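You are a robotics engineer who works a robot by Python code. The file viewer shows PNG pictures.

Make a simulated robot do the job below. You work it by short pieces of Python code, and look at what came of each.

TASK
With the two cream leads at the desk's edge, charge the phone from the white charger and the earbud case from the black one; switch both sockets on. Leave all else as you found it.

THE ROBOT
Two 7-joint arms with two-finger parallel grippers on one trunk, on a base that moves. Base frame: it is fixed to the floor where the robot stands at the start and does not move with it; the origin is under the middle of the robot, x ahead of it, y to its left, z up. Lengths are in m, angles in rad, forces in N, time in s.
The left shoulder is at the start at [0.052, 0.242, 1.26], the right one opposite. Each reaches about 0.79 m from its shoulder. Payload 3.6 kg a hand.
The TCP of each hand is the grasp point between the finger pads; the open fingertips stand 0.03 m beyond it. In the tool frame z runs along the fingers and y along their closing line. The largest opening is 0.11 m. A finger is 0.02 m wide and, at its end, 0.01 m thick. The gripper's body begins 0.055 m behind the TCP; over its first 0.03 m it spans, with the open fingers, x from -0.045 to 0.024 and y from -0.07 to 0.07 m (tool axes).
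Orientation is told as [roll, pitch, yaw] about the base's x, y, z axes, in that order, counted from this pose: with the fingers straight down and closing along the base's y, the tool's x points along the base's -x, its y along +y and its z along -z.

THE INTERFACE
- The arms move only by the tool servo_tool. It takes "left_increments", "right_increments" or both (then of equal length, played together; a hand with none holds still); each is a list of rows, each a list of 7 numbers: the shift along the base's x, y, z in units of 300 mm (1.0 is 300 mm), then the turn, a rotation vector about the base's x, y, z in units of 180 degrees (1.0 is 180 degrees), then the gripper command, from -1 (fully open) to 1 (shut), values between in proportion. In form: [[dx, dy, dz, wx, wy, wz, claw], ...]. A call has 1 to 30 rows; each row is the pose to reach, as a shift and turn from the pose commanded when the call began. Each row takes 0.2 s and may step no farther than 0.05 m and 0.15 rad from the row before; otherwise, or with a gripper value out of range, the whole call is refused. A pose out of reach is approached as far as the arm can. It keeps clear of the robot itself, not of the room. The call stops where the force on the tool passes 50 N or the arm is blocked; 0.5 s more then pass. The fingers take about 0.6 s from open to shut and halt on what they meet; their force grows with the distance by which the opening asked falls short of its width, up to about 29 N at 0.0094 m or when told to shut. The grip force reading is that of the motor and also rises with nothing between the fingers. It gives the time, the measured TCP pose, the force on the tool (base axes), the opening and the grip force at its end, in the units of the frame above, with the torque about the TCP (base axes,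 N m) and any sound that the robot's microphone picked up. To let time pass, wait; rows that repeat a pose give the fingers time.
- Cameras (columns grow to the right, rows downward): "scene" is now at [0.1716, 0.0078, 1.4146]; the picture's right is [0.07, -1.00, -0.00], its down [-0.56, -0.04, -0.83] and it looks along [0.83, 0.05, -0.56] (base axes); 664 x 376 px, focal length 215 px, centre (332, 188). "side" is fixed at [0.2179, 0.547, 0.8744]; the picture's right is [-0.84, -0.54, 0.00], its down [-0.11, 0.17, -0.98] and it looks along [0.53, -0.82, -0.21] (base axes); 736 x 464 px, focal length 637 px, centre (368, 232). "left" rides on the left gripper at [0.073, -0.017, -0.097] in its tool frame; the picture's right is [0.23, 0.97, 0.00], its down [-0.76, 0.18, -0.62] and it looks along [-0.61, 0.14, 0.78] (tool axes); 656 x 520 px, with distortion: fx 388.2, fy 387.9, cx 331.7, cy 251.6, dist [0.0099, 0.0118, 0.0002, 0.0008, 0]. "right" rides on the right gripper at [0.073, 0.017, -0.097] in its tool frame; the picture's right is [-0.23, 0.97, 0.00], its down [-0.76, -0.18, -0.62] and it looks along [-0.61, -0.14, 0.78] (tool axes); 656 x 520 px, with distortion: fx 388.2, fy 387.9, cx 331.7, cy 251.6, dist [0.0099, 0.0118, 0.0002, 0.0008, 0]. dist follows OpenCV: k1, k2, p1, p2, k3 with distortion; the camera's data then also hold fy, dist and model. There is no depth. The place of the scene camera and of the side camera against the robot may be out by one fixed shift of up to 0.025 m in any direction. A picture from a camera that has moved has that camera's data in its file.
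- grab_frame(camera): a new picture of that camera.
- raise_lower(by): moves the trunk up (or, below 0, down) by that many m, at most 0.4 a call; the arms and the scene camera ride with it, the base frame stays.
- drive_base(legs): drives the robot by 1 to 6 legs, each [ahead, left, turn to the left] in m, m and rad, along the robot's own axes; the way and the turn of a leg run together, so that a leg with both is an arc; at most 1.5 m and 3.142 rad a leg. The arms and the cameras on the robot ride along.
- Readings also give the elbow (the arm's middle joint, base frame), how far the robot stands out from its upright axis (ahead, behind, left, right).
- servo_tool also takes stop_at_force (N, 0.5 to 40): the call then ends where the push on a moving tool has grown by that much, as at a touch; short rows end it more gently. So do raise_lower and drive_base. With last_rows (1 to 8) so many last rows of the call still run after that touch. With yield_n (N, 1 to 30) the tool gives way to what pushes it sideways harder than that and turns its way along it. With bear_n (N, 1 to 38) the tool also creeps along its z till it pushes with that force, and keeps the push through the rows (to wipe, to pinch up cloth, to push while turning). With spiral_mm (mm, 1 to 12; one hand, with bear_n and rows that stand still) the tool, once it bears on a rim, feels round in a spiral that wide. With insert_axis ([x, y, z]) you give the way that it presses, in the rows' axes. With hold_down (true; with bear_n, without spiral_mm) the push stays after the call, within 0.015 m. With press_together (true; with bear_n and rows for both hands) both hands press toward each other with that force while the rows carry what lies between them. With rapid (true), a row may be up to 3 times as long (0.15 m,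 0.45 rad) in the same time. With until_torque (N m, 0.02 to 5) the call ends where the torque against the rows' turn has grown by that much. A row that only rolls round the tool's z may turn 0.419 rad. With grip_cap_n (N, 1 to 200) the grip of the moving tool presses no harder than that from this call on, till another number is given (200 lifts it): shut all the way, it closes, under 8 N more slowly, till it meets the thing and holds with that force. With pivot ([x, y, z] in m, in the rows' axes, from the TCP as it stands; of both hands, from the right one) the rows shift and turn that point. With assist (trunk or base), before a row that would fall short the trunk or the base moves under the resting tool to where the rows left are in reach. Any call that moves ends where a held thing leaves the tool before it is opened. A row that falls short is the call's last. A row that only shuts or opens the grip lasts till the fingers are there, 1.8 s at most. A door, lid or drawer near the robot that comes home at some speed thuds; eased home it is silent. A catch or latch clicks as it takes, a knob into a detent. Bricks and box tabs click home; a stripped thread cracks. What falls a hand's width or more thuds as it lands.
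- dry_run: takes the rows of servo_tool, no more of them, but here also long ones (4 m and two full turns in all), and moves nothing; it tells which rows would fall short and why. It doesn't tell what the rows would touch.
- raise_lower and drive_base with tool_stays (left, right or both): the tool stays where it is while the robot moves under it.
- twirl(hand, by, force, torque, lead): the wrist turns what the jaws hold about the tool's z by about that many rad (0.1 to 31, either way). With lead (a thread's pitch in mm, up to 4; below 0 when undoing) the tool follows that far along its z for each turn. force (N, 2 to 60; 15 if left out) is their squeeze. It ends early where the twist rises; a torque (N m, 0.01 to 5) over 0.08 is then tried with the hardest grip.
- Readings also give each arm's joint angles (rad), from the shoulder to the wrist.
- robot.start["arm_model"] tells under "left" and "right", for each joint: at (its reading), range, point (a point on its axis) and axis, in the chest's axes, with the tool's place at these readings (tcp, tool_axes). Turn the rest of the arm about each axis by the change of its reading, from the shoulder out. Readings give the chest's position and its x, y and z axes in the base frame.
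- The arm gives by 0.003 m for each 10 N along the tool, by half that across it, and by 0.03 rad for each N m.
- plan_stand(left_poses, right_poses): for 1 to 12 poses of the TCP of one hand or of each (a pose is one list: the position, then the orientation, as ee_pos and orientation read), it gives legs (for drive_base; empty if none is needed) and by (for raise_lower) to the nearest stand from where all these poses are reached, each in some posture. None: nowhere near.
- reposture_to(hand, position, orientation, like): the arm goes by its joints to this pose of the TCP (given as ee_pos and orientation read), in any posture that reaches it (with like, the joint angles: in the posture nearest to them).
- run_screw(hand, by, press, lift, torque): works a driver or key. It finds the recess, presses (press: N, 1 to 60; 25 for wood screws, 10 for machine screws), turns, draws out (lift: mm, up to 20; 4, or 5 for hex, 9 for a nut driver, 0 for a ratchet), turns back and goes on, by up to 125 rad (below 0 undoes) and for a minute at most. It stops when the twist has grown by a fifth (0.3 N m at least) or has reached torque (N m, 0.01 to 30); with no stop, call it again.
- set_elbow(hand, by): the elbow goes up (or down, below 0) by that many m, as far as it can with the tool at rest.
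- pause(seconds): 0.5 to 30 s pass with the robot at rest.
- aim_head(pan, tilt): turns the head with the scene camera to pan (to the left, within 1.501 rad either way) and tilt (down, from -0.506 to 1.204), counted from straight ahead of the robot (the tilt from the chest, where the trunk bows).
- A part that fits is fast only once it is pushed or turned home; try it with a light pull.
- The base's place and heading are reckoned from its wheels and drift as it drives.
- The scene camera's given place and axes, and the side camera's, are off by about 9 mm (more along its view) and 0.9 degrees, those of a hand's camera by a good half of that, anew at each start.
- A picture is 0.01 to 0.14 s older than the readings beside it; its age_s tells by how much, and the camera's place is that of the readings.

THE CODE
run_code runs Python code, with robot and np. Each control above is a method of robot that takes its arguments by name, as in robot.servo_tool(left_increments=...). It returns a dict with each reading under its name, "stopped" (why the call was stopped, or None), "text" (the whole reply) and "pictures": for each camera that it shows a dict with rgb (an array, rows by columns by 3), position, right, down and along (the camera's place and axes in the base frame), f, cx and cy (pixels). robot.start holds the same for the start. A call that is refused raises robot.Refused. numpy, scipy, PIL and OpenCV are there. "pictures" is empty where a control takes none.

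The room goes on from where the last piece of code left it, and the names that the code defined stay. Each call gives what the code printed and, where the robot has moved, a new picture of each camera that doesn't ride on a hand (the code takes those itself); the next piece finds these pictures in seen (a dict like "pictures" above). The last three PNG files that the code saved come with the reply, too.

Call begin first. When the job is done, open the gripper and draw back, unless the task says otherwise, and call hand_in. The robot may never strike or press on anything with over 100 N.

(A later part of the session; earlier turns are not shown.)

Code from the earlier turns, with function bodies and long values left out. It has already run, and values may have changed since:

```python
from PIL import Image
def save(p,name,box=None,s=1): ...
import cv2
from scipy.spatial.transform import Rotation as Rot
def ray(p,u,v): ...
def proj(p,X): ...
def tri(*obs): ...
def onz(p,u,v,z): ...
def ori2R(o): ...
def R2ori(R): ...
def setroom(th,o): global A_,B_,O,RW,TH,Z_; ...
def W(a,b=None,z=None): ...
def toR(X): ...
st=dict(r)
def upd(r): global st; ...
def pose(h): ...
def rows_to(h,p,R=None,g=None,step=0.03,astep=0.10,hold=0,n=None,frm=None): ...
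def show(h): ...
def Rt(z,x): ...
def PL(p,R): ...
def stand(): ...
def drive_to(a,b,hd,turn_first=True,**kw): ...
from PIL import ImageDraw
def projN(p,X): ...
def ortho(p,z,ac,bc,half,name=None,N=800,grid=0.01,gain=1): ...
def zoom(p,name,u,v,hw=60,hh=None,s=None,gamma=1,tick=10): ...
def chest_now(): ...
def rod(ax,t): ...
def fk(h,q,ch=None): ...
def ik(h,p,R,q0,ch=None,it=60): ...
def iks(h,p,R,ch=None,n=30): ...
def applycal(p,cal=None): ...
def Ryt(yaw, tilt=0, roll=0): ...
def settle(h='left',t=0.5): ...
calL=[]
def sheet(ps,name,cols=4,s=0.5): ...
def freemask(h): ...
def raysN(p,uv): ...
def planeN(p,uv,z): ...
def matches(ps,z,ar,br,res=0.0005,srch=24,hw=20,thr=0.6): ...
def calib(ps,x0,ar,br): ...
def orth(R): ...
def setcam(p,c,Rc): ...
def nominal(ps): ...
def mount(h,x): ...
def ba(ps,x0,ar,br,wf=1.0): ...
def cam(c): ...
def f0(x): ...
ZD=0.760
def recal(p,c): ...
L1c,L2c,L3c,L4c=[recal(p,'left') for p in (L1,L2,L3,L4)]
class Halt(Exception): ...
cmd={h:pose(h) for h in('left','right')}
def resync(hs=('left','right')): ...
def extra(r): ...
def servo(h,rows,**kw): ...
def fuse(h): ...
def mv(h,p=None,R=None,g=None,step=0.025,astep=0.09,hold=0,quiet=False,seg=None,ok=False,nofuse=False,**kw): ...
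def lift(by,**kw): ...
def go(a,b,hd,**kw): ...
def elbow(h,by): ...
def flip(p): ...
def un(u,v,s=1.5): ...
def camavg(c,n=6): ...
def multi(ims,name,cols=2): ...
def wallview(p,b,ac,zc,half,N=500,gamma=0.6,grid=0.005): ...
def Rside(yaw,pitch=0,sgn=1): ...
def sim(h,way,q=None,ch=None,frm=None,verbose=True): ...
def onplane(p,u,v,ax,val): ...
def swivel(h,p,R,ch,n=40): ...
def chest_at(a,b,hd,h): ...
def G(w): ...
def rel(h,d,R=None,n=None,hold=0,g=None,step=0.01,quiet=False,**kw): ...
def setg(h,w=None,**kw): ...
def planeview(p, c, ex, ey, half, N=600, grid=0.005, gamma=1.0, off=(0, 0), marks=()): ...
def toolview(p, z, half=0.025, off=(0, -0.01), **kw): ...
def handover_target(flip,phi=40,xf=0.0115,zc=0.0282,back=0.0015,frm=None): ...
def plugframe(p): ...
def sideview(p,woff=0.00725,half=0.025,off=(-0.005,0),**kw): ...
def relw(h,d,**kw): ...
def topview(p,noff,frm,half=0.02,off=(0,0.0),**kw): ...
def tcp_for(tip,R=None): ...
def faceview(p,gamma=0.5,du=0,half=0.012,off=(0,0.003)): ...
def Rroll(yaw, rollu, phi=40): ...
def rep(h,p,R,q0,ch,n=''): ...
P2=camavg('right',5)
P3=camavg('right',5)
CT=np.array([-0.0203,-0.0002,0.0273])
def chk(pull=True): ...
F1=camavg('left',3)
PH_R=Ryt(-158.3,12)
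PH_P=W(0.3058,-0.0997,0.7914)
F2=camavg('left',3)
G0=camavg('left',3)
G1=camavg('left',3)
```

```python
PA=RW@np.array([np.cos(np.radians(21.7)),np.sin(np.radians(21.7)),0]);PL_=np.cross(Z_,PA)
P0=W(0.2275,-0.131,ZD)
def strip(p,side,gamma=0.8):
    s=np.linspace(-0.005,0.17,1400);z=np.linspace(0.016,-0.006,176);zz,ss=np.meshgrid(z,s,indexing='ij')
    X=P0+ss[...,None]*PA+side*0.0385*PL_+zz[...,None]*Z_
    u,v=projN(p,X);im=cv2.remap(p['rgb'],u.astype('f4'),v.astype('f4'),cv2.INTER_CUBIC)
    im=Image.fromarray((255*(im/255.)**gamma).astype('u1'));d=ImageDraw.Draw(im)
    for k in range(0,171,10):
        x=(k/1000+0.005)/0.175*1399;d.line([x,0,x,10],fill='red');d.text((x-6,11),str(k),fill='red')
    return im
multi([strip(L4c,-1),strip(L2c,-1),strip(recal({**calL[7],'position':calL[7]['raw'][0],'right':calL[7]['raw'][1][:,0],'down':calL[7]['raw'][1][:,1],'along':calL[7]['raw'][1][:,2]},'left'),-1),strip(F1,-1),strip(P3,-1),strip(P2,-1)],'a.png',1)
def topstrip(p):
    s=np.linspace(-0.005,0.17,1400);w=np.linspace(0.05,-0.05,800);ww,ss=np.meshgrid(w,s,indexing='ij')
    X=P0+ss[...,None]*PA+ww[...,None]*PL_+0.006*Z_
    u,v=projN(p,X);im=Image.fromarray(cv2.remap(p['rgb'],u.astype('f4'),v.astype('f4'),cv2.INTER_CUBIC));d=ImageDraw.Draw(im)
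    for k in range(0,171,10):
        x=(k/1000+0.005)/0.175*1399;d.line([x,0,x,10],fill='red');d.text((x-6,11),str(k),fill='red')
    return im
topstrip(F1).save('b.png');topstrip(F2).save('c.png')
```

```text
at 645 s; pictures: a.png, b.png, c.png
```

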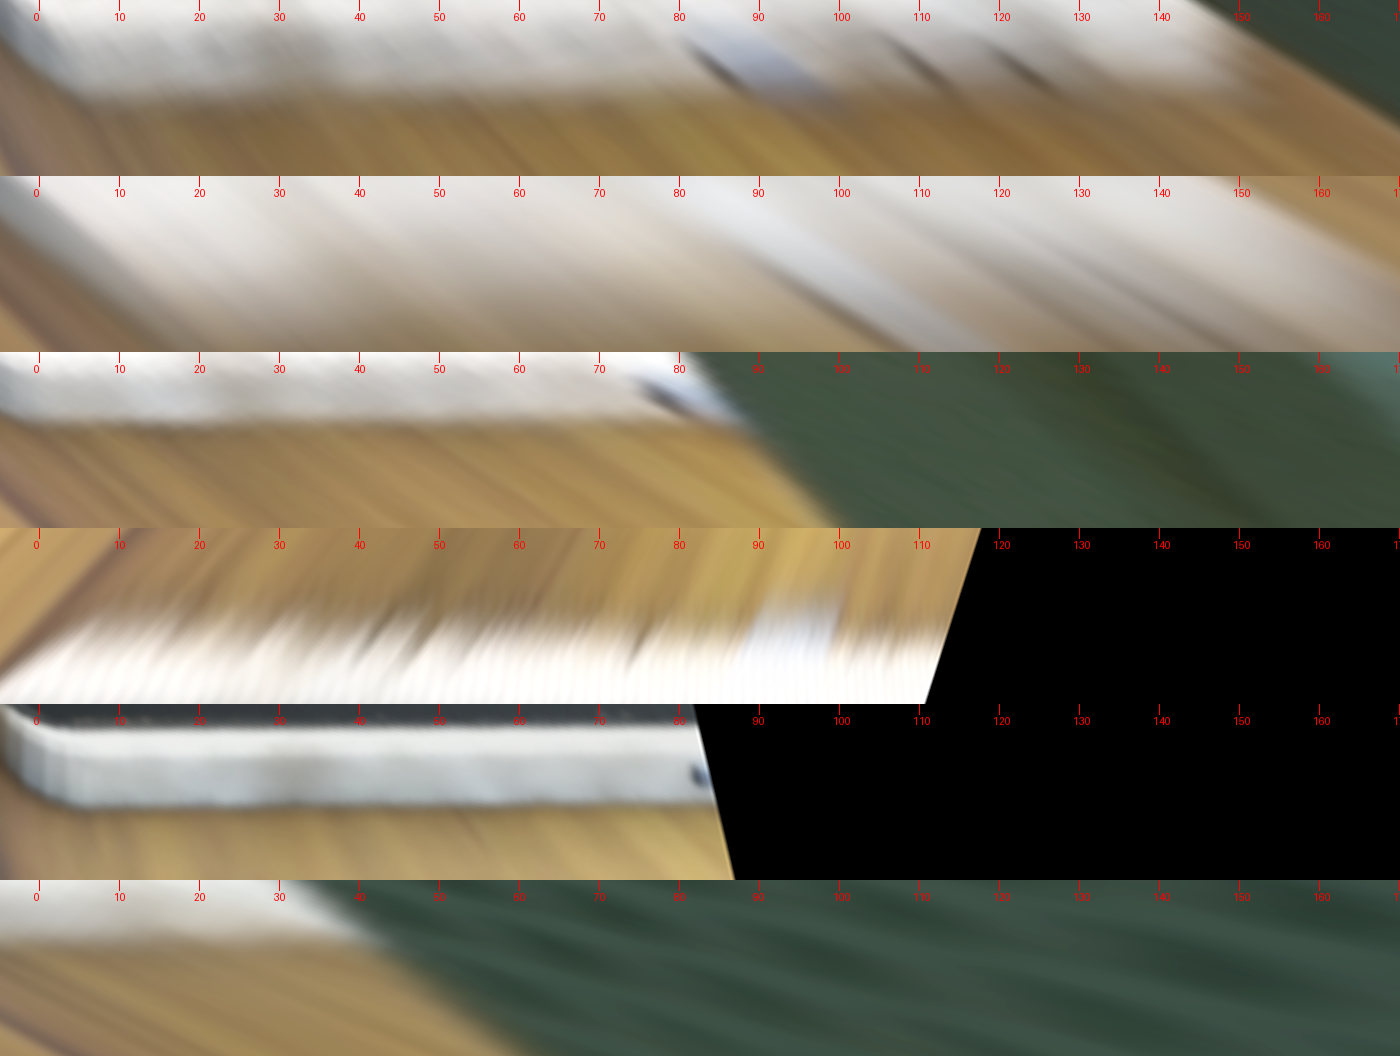

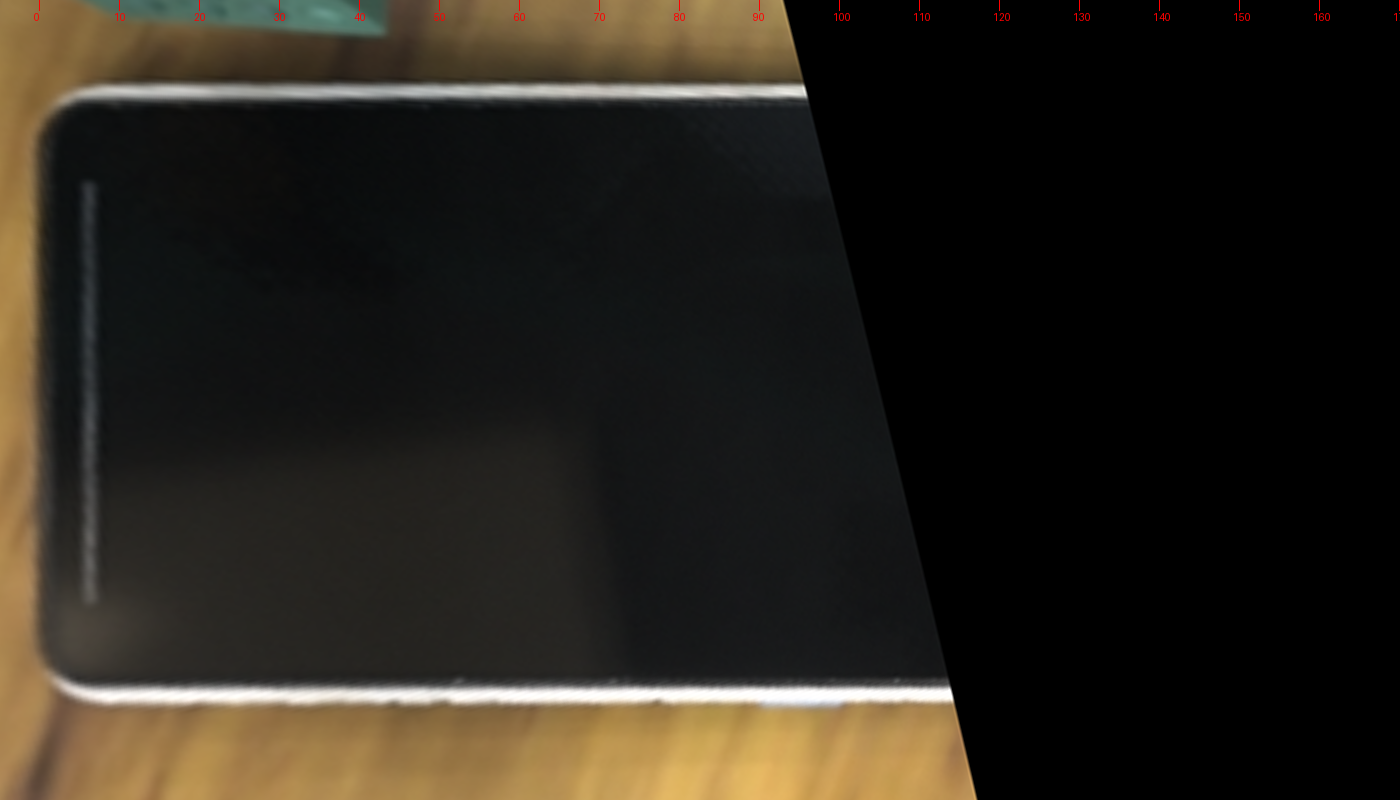

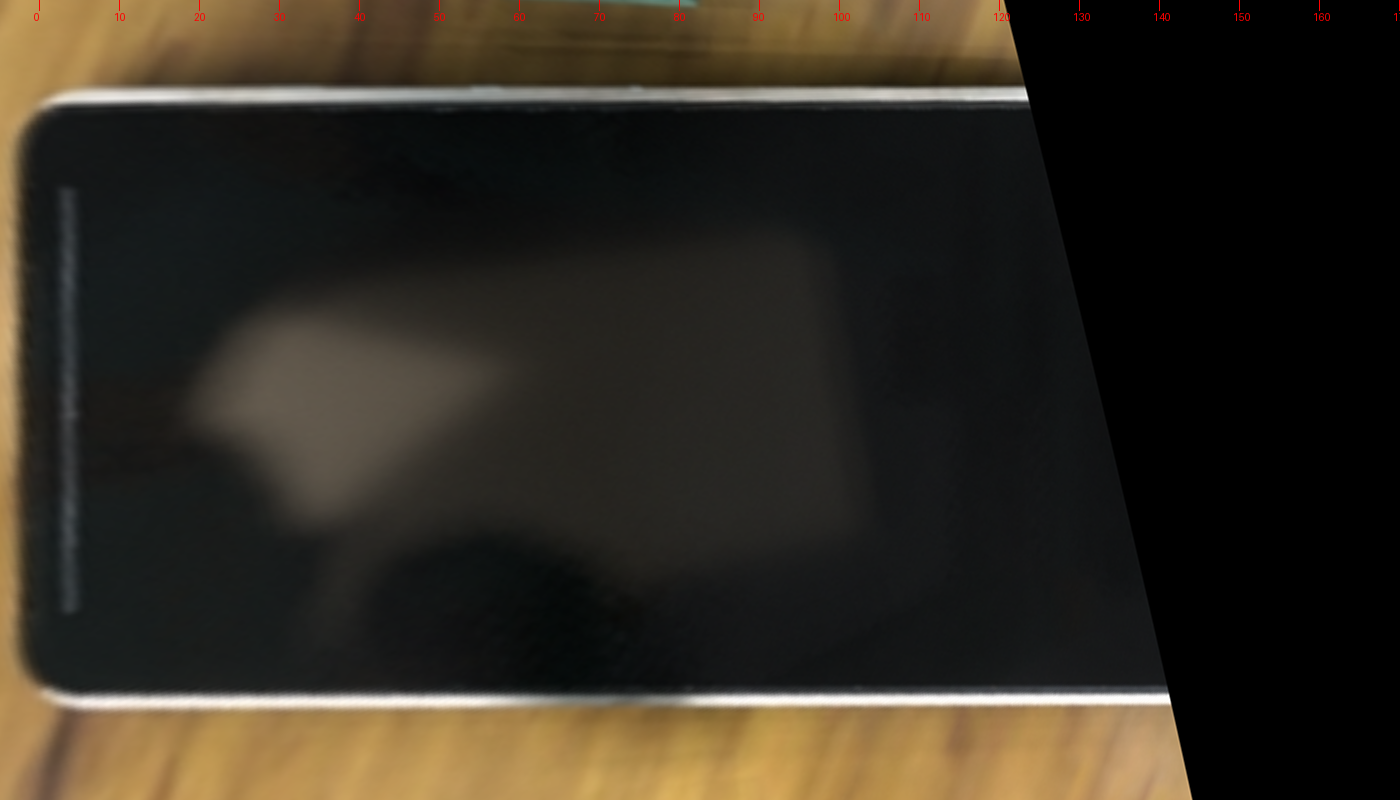

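```python
rel('left',[0,0,-0.0116],step=0.004,g=1.0)
setg('left',0.092)
rel('left',[0,0,0.004],n=1)
PH_R=Ryt(-158.3,16);tip=W(0.2275,-0.131,0)+0.066*PA
PH_P=tip-0.03*PH_R[:,2];PH_P[2]=ZD+0.03*np.cos(np.radians(16))+0.01*np.sin(np.radians(16))
print(toR(PH_P))
mv('left',PH_P+[0,0,0.005],PH_R,step=0.006,hold=2)
r=rel('left',[0,0,-0.009],n=9,stop_at_force=3)
rel('left',[0,0,0.0004],hold=2);settle()
p=camavg('left',2);save(p,'a.png');topstrip(p).save('b.png')
```

```text
left room [ 0.3066 -0.0998  0.7923] z [-0.1979 -0.0769 -0.9772] x [ 0.9091  0.3583 -0.2124] F [-0.1007 -0.2998 -2.    ] w 0.077 gf 29.0 elbow [ 0.06 -0.11  0.95]
left room [ 0.3073 -0.0997  0.7926] z [-0.1979 -0.0769 -0.9772] x [ 0.9091  0.3583 -0.2124] F [-0.0602 -0.0799  0.3   ] w 0.0919 gf 0.2 elbow [ 0.06 -0.11  0.95]
left room [ 0.3066 -0.1003  0.7956] z [-0.1979 -0.0769 -0.9772] x [ 0.9091  0.3583 -0.2124] F [ 0.0394 -0.2801  0.    ] w 0.0919 gf 0.1 elbow [ 0.06 -0.11  0.95]
[ 0.2965 -0.1035  0.7916]
left room [ 0.2988 -0.1017  0.7962] z [-0.2565 -0.0976 -0.9616] x [ 0.895   0.3517 -0.2744] F [ 0.0602  0.0799 -0.4   ] w 0.0919 gf 0.0 elbow [ 0.06 -0.11  0.96]
  >> stopped in row 8 (left hand): the force on the tool changed by as much as was asked; the commanded pose now lies on the row's line, as far along as the tool got
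left room [ 0.2993 -0.1022  0.7913] z [-0.2576 -0.1001 -0.9611] x [ 0.8945  0.3515 -0.2764] F [ 0.1805  0.2396 -0.4   ] w 0.0919 gf 0.0 elbow [ 0.06 -0.12  0.95]
left room [ 0.2979 -0.1033  0.7915] z [-0.2558 -0.0994 -0.9616] x [ 0.895   0.3517 -0.2744] F [0.0011 0.5    1.2   ] w 0.0919 gf 0.0 elbow [ 0.06 -0.11  0.95]
at 651 s; pictures: scene, side, a.png, b.png
```

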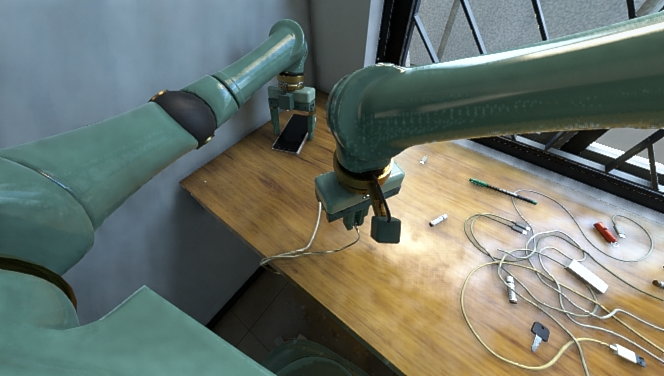

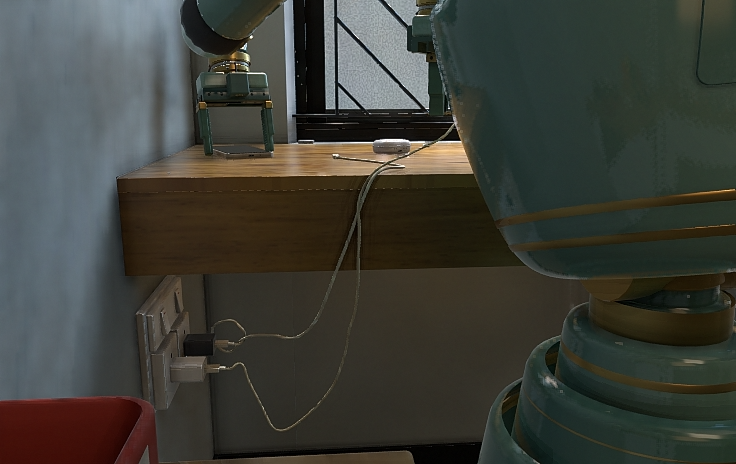

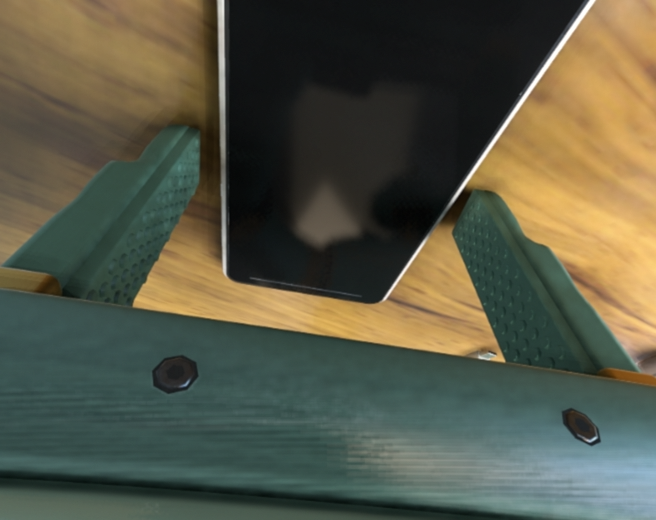

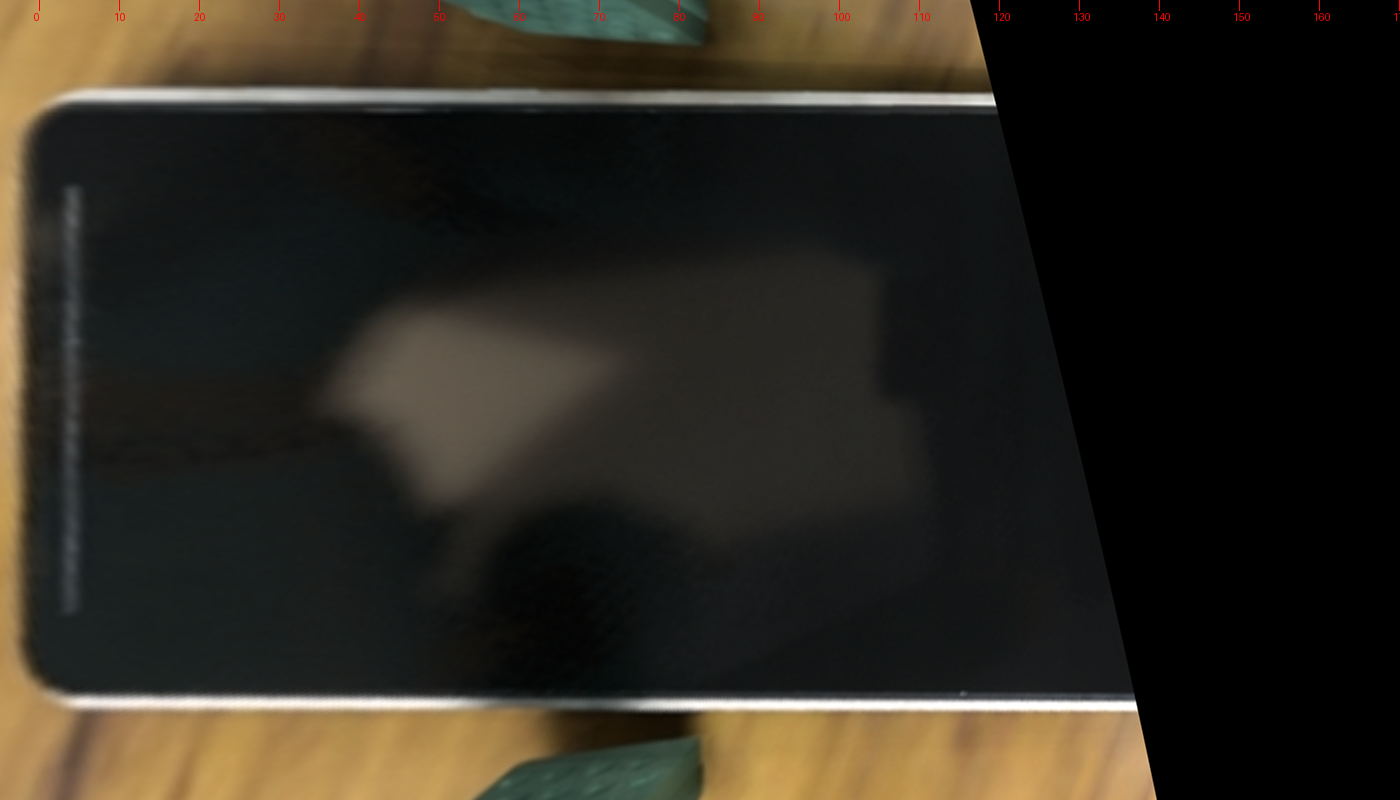

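```python
relw('left',-0.002*PA,hold=2)
setg('left',0.082);r=setg('left');G0=camavg('left',3);PH_pick=cmd['left']
rel('left',[0,0,0.012],step=0.003,hold=2);r=settle(t=1);show('left');G1=camavg('left',3)
multi([Image.fromarray(p['rgb']) for p in(G0,G1)],'a.png');save(cam('side'),'b.png',(170,90,330,190),5)
```

```text
left room [ 0.2967 -0.1039  0.7911] z [-0.2583 -0.0983 -0.9611] x [ 0.8945  0.3515 -0.2764] F [ 0.3009  0.3993 -0.4   ] w 0.0919 gf 0.1 elbow [ 0.06 -0.12  0.96]
left room [ 0.2964 -0.1043  0.7914] z [-0.2583 -0.0983 -0.9611] x [ 0.8945  0.3515 -0.2764] F [0.4016 0.6991 0.2   ] w 0.0818 gf 0.1 elbow [ 0.06 -0.11  0.95]
left room [ 0.2963 -0.1036  0.791 ] z [-0.2583 -0.0983 -0.9611] x [ 0.8945  0.3515 -0.2764] F [1.081  0.4375 0.9   ] w 0.0765 gf 29.3 elbow [ 0.06 -0.11  0.95]
left room [ 0.2967 -0.104   0.8045] z [-0.2588 -0.0996 -0.9608] x [ 0.8942  0.3514 -0.2773] F [ 0.2396 -0.1805 -2.7   ] w 0.0765 gf 28.9 elbow [ 0.06 -0.1   0.97]
left room [ 0.2967 -0.1041  0.8044] z [-0.2596 -0.0977 -0.9608] x [ 0.8942  0.3514 -0.2773] F [-0.0602 -0.0799 -2.4   ] w 0.0765 gf 28.7 elbow [ 0.06 -0.1   0.97]
at 656 s; pictures: scene, side, a.png, b.png
```

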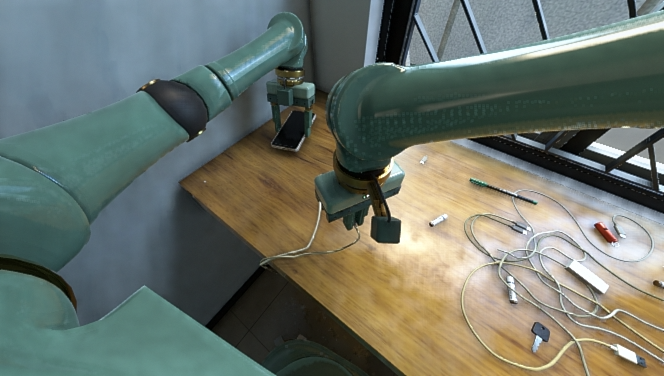

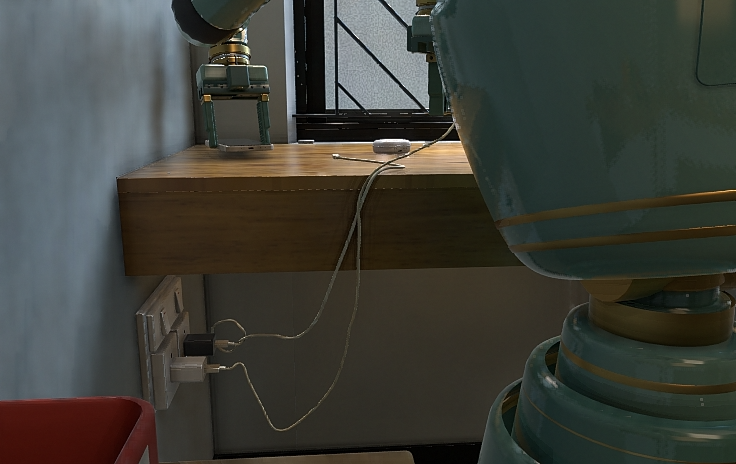

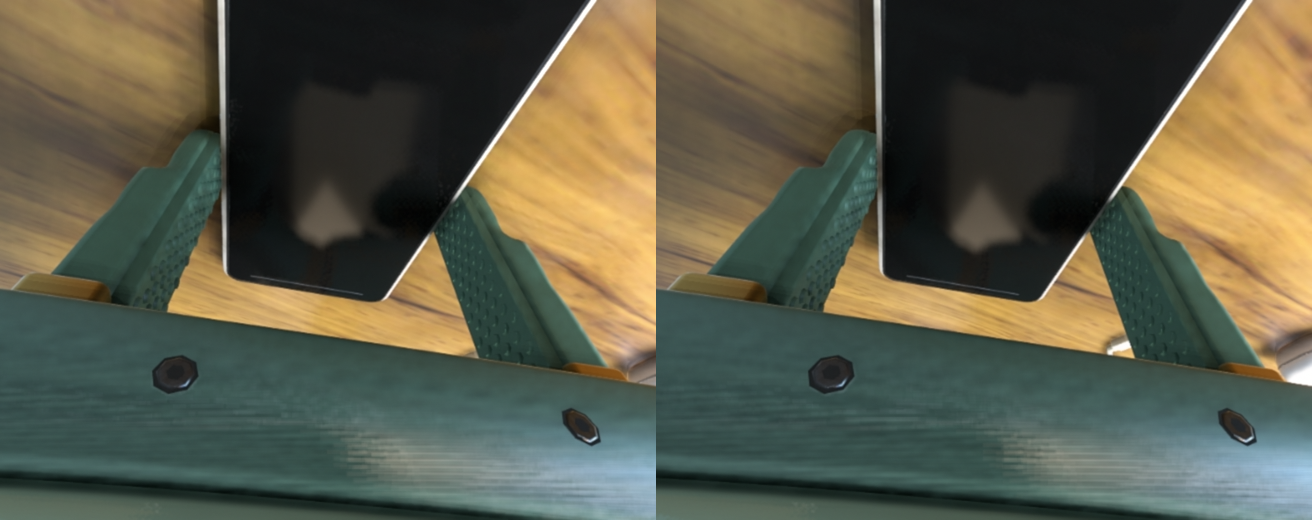

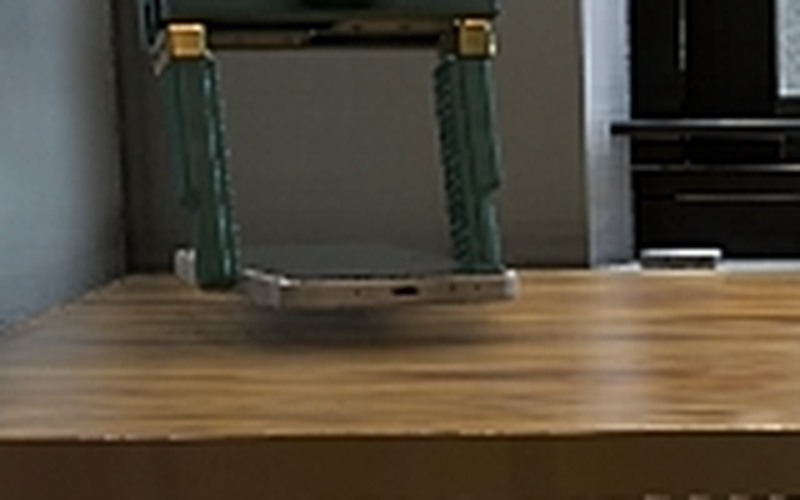

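```python
pp,Rp=PH_pick
PORT_L=Rp.T@(W(0.2265,-0.1318,ZD+0.0045)-pp);print(PORT_L)
def Rz(d): return Rot.from_euler('z',np.radians(d)).as_matrix()
mv('left',cmd['left'][0]+RW@[-0.005,-0.02,0.018],step=0.008);chk()
go(-0.32,-0.585,12,turn_first=True,tool_stays='right');chk()
RWk=Rz(62-21.7)@Rp; PORT=W(0.19,-0.295,0.795)
mv('left',PORT-RWk@PORT_L,RWk,step=0.01,astep=0.05,hold=2);chk();settle()
print(st['left_joint angles'],st['right_joint angles'])
G2=camavg('left',2);save(G2,'a.png')
```

```text
[-0.0661  0.001   0.0473]
left room [ 0.2922 -0.1248  0.8209] z [-0.2606 -0.1003 -0.9602] x [ 0.8937  0.3512 -0.2792] F [ 0.7801  0.0382 -2.    ] w 0.0765 gf 29.6 elbow [ 0.05 -0.1   0.98]
left room [ 0.2919 -0.1251  0.8205] z [-0.2588 -0.0996 -0.9608] x [ 0.8942  0.3514 -0.2773] F [-0.0394  0.2801 -2.3   ] w 0.0765 gf 28.8 elbow [ 0.05 -0.11  0.96]
None (array([-0.3211, -0.585 ]), np.float64(11.918926089119974)) [0.727, 0.309, 0.462, 0.302]
left room [ 0.1979 -0.1408  0.8197] z [-0.258  -0.1043 -0.9605] x [ 0.8879  0.3664 -0.2783] F [-0.3785  0.6609 -2.2   ] w 0.0765 gf 29.0 elbow [-0.04 -0.13  0.96]
right room [ 0.1272 -0.4088  0.8602] z [-0.0058  0.0019 -1.    ] x [-0.4695 -0.8829  0.001 ] F [ 0.559  -0.4213 -1.    ] w 0.0096 gf 29.0 elbow [ 0.13 -0.69  1.11]
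left room [ 0.2249 -0.2287  0.8231] z [-0.1369 -0.2423 -0.9605] x [ 0.4573  0.8447 -0.2783] F [-0.5787  0.5613 -2.    ] w 0.0765 gf 29.3 elbow [-0.03 -0.13  0.97]
[1.436, 0.548, -0.983, 1.169, 2.21, -2.278, -0.92] [2.019, -0.047, -1.82, 1.477, 2.25, -1.588, 1.075]
at 669 s; pictures: scene, side, a.png
```

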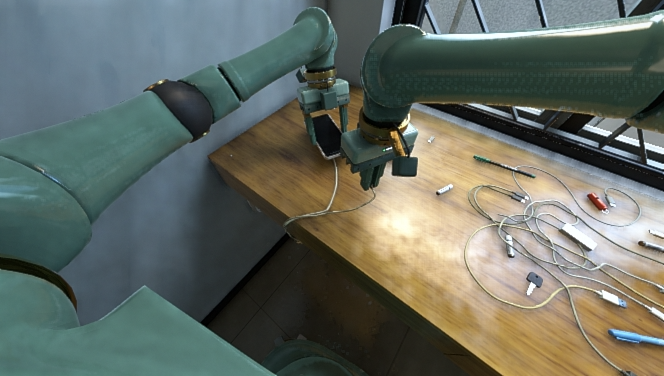

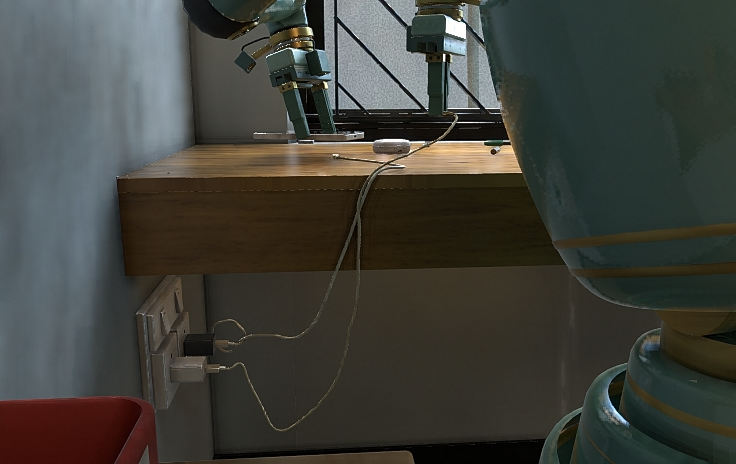

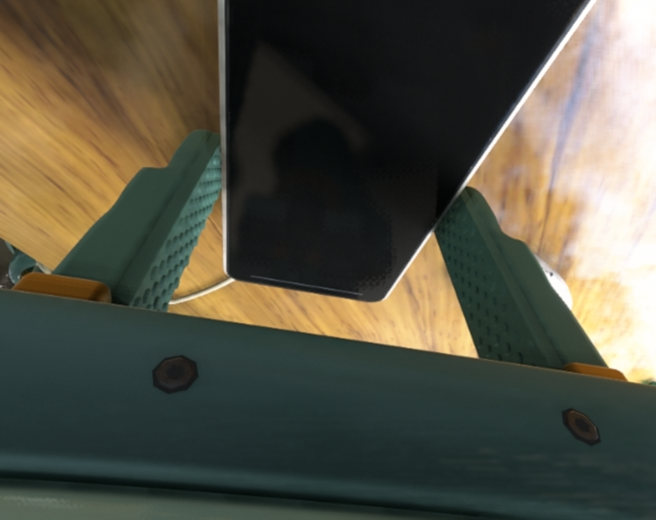

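```python
RC=Ryt(62,0);U=-RC[:,0];Lf=RC[:,1]
def tcpC(tip): return tip-RC@CT
mv('right',tcpC(PORT-0.05*U),RC,step=0.012)
print(robot.dry_run(right_increments=rows_to('right',tcpC(PORT+0.010*U),RC,n=6,frm=cmd['right']))['text'])
mv('right',tcpC(PORT-0.008*U),RC,step=0.008,hold=2,stop_at_force=3);settle()
pr1=camavg('right',5);pl1=camavg('left',4)
def faceC(p,du=0.0,half=0.012,gamma=0.6,off=(0,0),frm=None,sz=(0.0039,0.0012)):
    tp,R=frm or (p['tp'],p['tR']);T=tp+R@CT-du*R[:,0];a,b=sz
    return planeview(p,T,-R[:,1],-R[:,2],half,grid=0.002,gamma=gamma,off=off,marks=[[(-a,-b),(a,-b),(a,b),(-a,b),(-a,-b)]])
multi([faceC(pr1,0.008),planeview(pl1,PORT+0.004*Z_,-Lf,U,0.03,grid=0.005)],'a.png');save(pr1,'b.png')
```

```text
right room [ 0.1551 -0.3579  0.8201] z [ 0.0014  0.0004 -1.    ] x [-0.4687 -0.8834 -0.001 ] F [-0.0995  0.2002  0.9   ] w 0.0096 gf 29.1 elbow [ 0.11 -0.64  1.07]
right hand would fall short: row 5, 6 (row 5: joint 2 at its end (1 is at the shoulder); short by 0.011 m and 0.0 rad; the last pose is in reach with the trunk moved by -0.1 m; with assist the robot looks for a place from which the rows are in reach)
  >> right hand out of reach, approached as far as the arm can: row 6 (row 6: joint 2 at its end (1 is at the shoulder); short by 0.004 m and 0.0 rad)
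right room [ 0.1775 -0.3223  0.8233] z [-0.0017  0.0032 -1.    ] x [-0.4722 -0.8815 -0.002 ] F [-1.2014 -0.5973  0.2   ] w 0.0096 gf 29.1 elbow [ 0.08 -0.59  1.03]
at 674 s; pictures: scene, side, a.png, b.png
```

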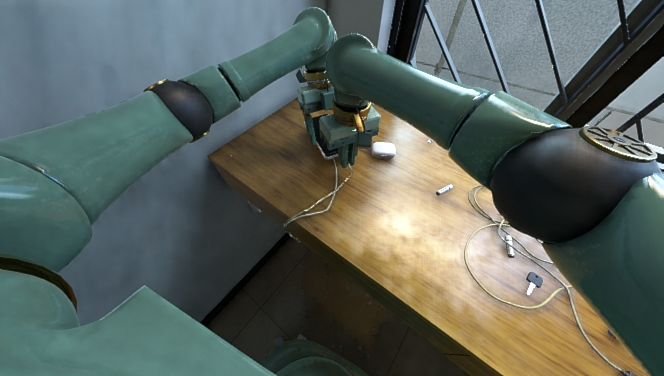

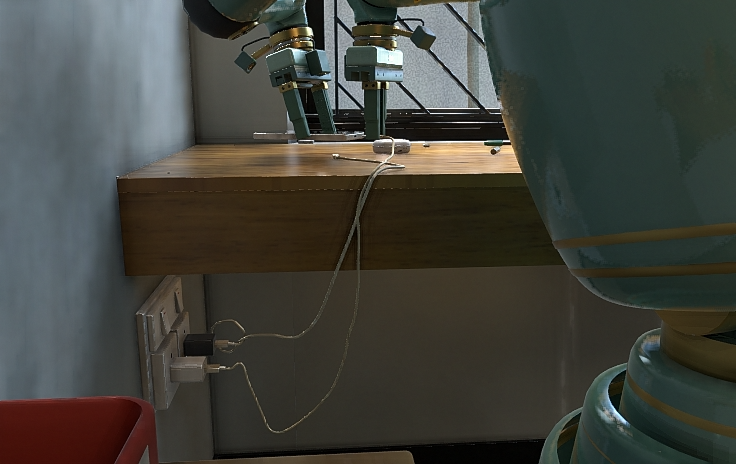

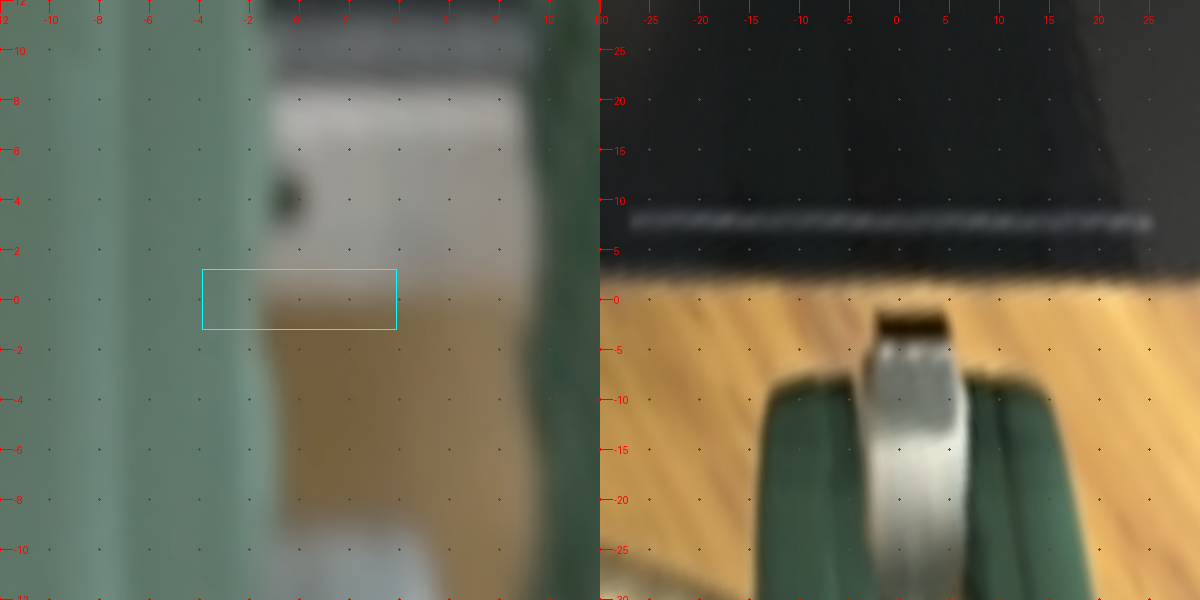

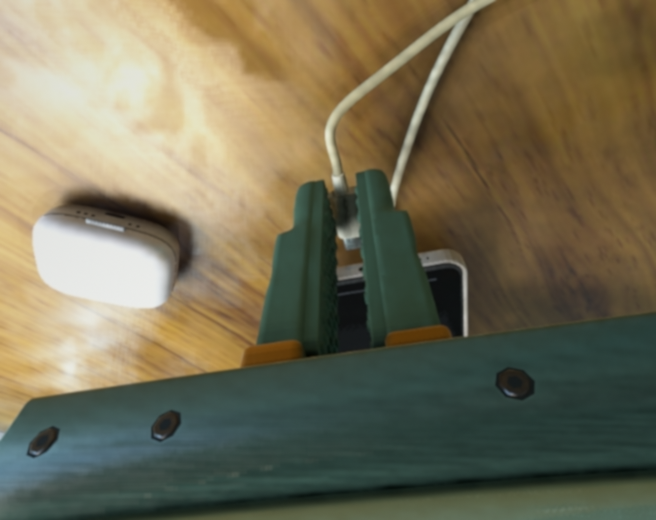

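```python
resync(['right'])
PORT=W(0.175,-0.335,0.795)
mv('right',tcpC(PORT-0.03*U),RC,step=0.01)
mv('left',PORT-RWk@PORT_L,RWk,step=0.01,hold=2);chk()
print(robot.dry_run(right_increments=rows_to('right',tcpC(PORT+0.014*U),RC,n=6,frm=cmd['right']))['text'])
mv('right',tcpC(PORT-0.005*U+0.002*Lf),RC,step=0.006,hold=2,stop_at_force=3);settle();print(st['right_joint angles'])
pr1=camavg('right',5);pl1=camavg('left',4)
multi([faceC(pr1,0.005),planeview(pl1,PORT+0.001*Z_,-Lf,U,0.045,grid=0.005)],'a.png')
```

```text
right room [ 0.1508 -0.3822  0.8219] z [-0.0008  0.0049 -1.    ] x [-0.4722 -0.8815 -0.004 ] F [ 0.6192 -0.3414 -0.3   ] w 0.0096 gf 28.8 elbow [ 0.13 -0.67  1.03]
left room [ 0.2114 -0.2663  0.8225] z [-0.1345 -0.2447 -0.9602] x [ 0.4504  0.8481 -0.2792] F [-0.581  -0.4387 -3.1   ] w 0.0765 gf 28.9 elbow [-0.03 -0.13  0.96]
every row is in reach
right room [ 0.1591 -0.3564  0.8228] z [ 0.0026 -0.0059 -1.    ] x [-0.4642 -0.8857  0.004 ] F [ 1.     -0.0023  0.    ] w 0.0096 gf 29.3 elbow [ 0.11 -0.64  1.03]
[1.716, -0.229, -1.567, 1.059, 2.037, -1.871, 1.009]
at 680 s; pictures: scene, side, a.png
```

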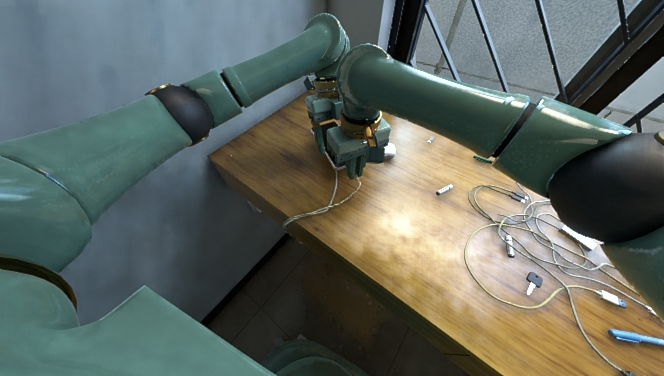

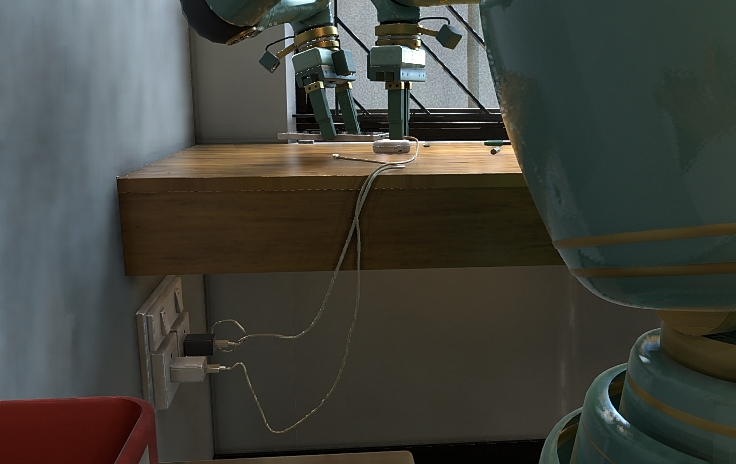

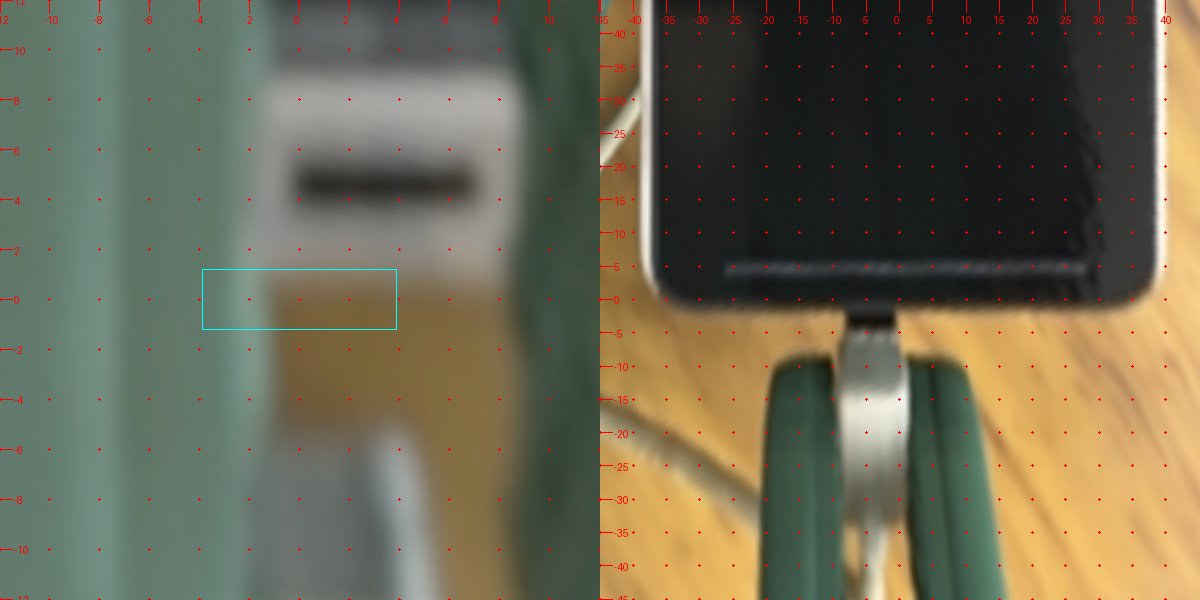

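```python
import inspect
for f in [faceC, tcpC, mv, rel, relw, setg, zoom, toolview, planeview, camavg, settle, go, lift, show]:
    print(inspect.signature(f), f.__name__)
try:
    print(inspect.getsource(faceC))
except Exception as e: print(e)
show('left'); show('right')
pr=camavg('right',3); pl=camavg('left',3)
save(pr,'r.png'); save(pl,'l.png')
```

```text
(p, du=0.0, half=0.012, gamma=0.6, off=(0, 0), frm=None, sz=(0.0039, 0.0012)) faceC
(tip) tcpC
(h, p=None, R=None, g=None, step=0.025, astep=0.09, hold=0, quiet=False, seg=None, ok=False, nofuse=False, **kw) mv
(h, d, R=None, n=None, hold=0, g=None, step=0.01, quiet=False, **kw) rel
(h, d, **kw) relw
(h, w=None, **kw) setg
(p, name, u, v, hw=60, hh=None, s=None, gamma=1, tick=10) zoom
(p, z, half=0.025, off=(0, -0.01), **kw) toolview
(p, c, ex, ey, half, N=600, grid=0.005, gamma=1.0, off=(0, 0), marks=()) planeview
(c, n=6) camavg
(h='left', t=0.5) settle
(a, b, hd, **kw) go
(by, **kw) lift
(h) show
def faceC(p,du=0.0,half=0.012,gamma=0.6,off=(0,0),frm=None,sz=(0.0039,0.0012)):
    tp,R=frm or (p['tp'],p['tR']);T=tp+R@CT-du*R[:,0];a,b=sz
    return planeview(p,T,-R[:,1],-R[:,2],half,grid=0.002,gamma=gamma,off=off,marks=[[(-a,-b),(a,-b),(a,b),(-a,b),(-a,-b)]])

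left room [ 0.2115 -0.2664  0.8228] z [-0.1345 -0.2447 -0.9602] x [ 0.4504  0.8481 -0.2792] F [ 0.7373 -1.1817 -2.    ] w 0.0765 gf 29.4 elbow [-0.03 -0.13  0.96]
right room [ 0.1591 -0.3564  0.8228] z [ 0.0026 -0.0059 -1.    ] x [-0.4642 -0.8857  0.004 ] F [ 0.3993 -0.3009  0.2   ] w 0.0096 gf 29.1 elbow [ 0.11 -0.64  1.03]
at 680 s; pictures: r.png, l.png
```

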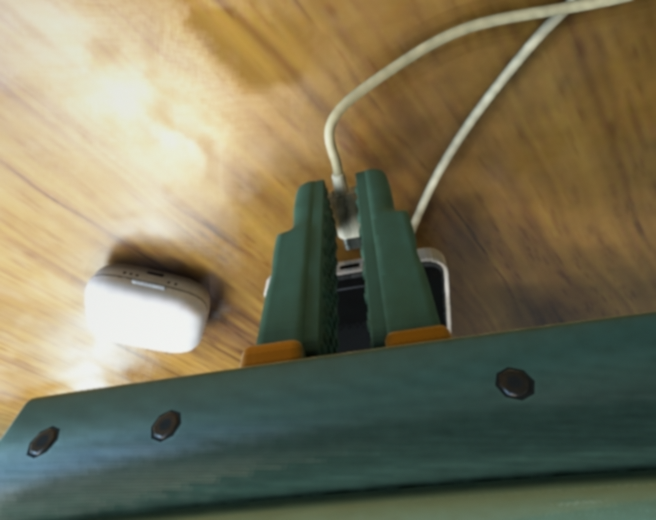

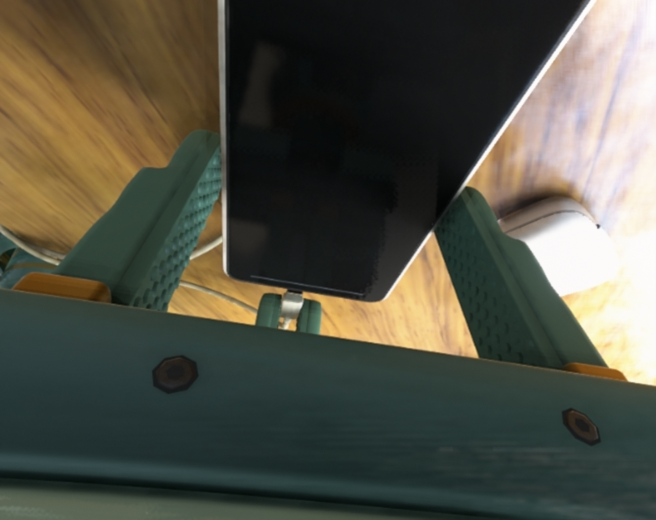

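```python
relw('right',-0.004*Lf,hold=1); settle()
pr=camavg('right',4); pl=camavg('left',4)
T=pr['tp']+pr['tR']@CT
print(toR(T), (T-PORT)@U,(T-PORT)@Lf,T[2])
a=faceC(pr,0.003); 
b=planeview(pl,T,-Lf,U,0.04,grid=0.005,gamma=0.6)
c=zoom(pr,None,350,250,hw=37,s=8,gamma=0.6).resize((600,600))
d=zoom(pl,None,300,300,hw=37,s=8,gamma=0.6).resize((600,600))
multi([a,b,c,d],'m.png')
```

```text
right room [ 0.1633 -0.3579  0.8209] z [ 0.0026 -0.0059 -1.    ] x [-0.4642 -0.8857  0.004 ] F [0.6007 0.2986 0.3   ] w 0.0096 gf 29.2 elbow [ 0.11 -0.64  1.03]
[ 0.173  -0.3409  0.7931] -0.0061397139982040305 -0.001029355442027898 0.7930793332727288
at 681 s; pictures: scene, side, m.png
```

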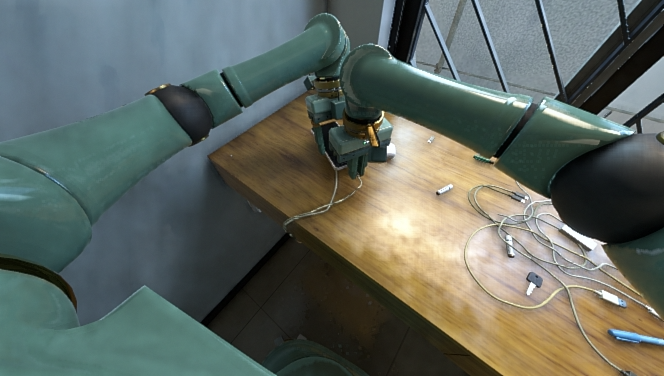

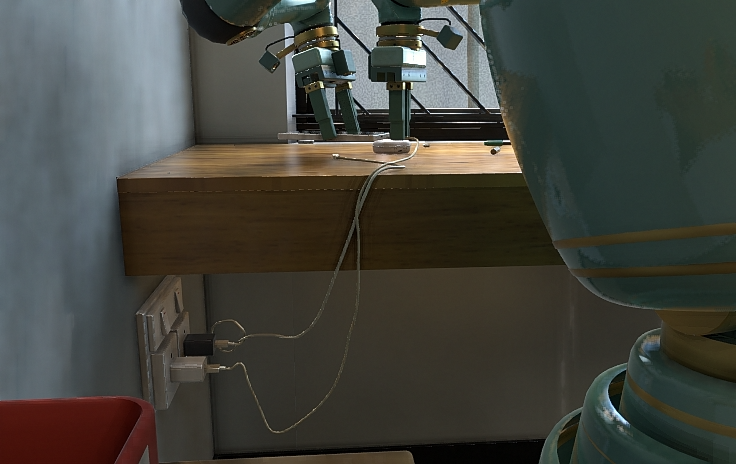

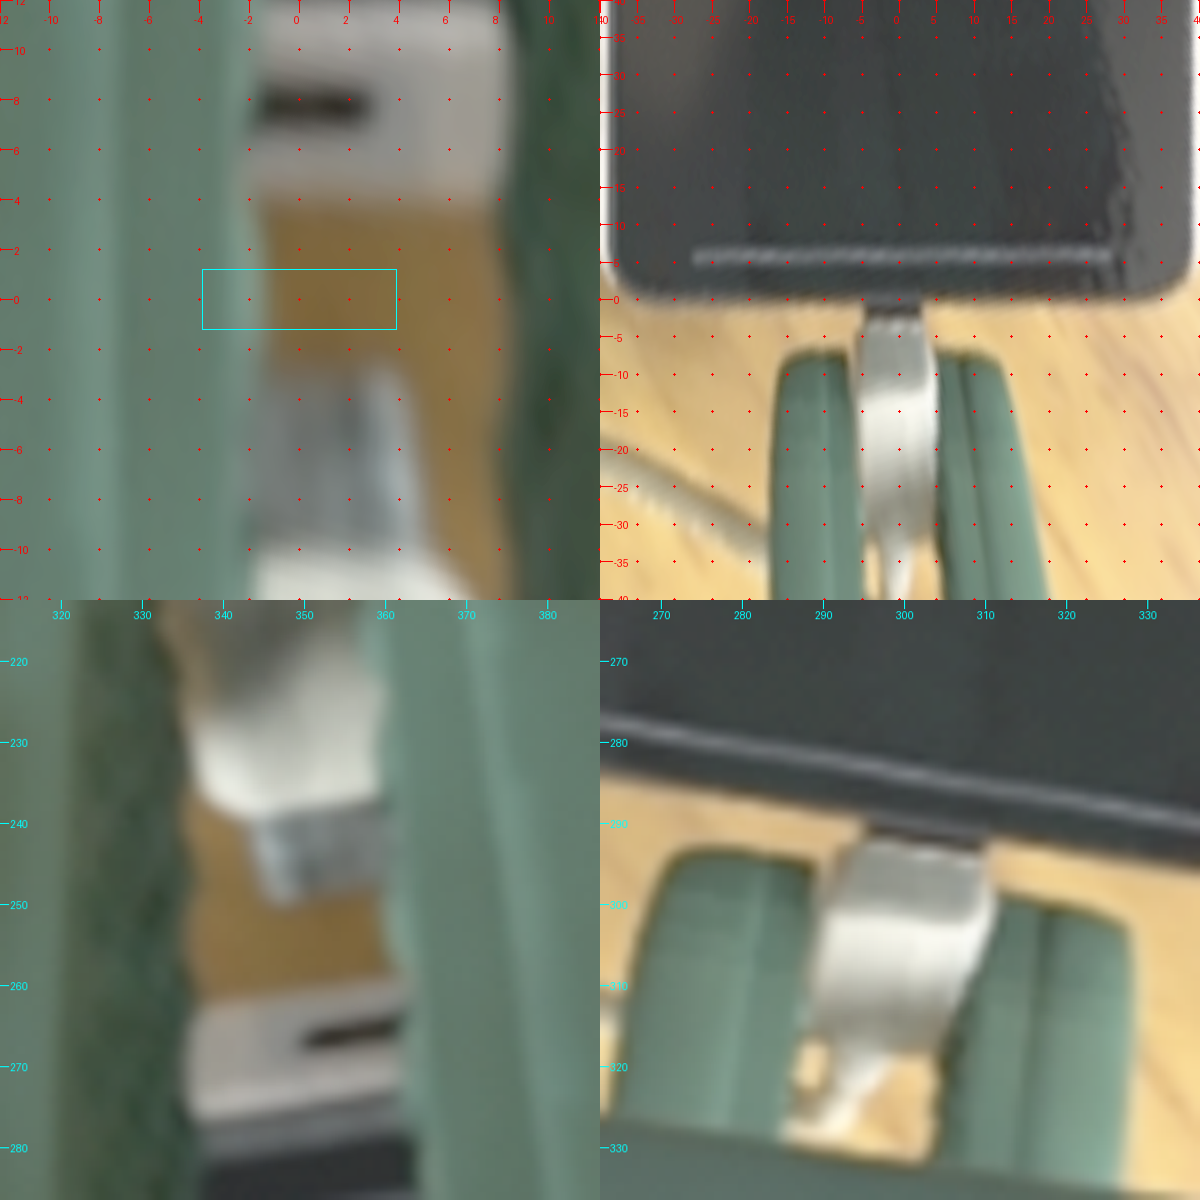

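```python
def look2(du=0.0,name='m.png'):
    global pr,pl,T
    pr=camavg('right',4); pl=camavg('left',4)
    T=pr['tp']+pr['tR']@CT
    Tc=cmd['right'][0]+cmd['right'][1]@CT
    print('tip meas',np.round([(T-PORT)@U,(T-PORT)@Lf,T[2]],4),'cmd',np.round([(Tc-PORT)@U,(Tc-PORT)@Lf,Tc[2]],4))
    a=faceC(pr,du); 
    b=planeview(pl,T,-Lf,U,0.04,grid=0.005,gamma=0.6)
    multi([a,b],name)
r=relw('right',0.004*U,n=3,hold=1,stop_at_force=2); print(r['stopped']); settle()
look2(0.003)
```

```text
right room [ 0.1655 -0.3533  0.8226] z [ 0.0012 -0.0063 -1.    ] x [-0.4678 -0.8838  0.005 ] F [0.2014 0.5995 1.5   ] w 0.0096 gf 28.8 elbow [ 0.11 -0.64  1.03]
None
tip meas [-0.0017 -0.0008  0.795 ] cmd [-0.0014 -0.0014  0.7951]
at 683 s; pictures: scene, side, m.png
```

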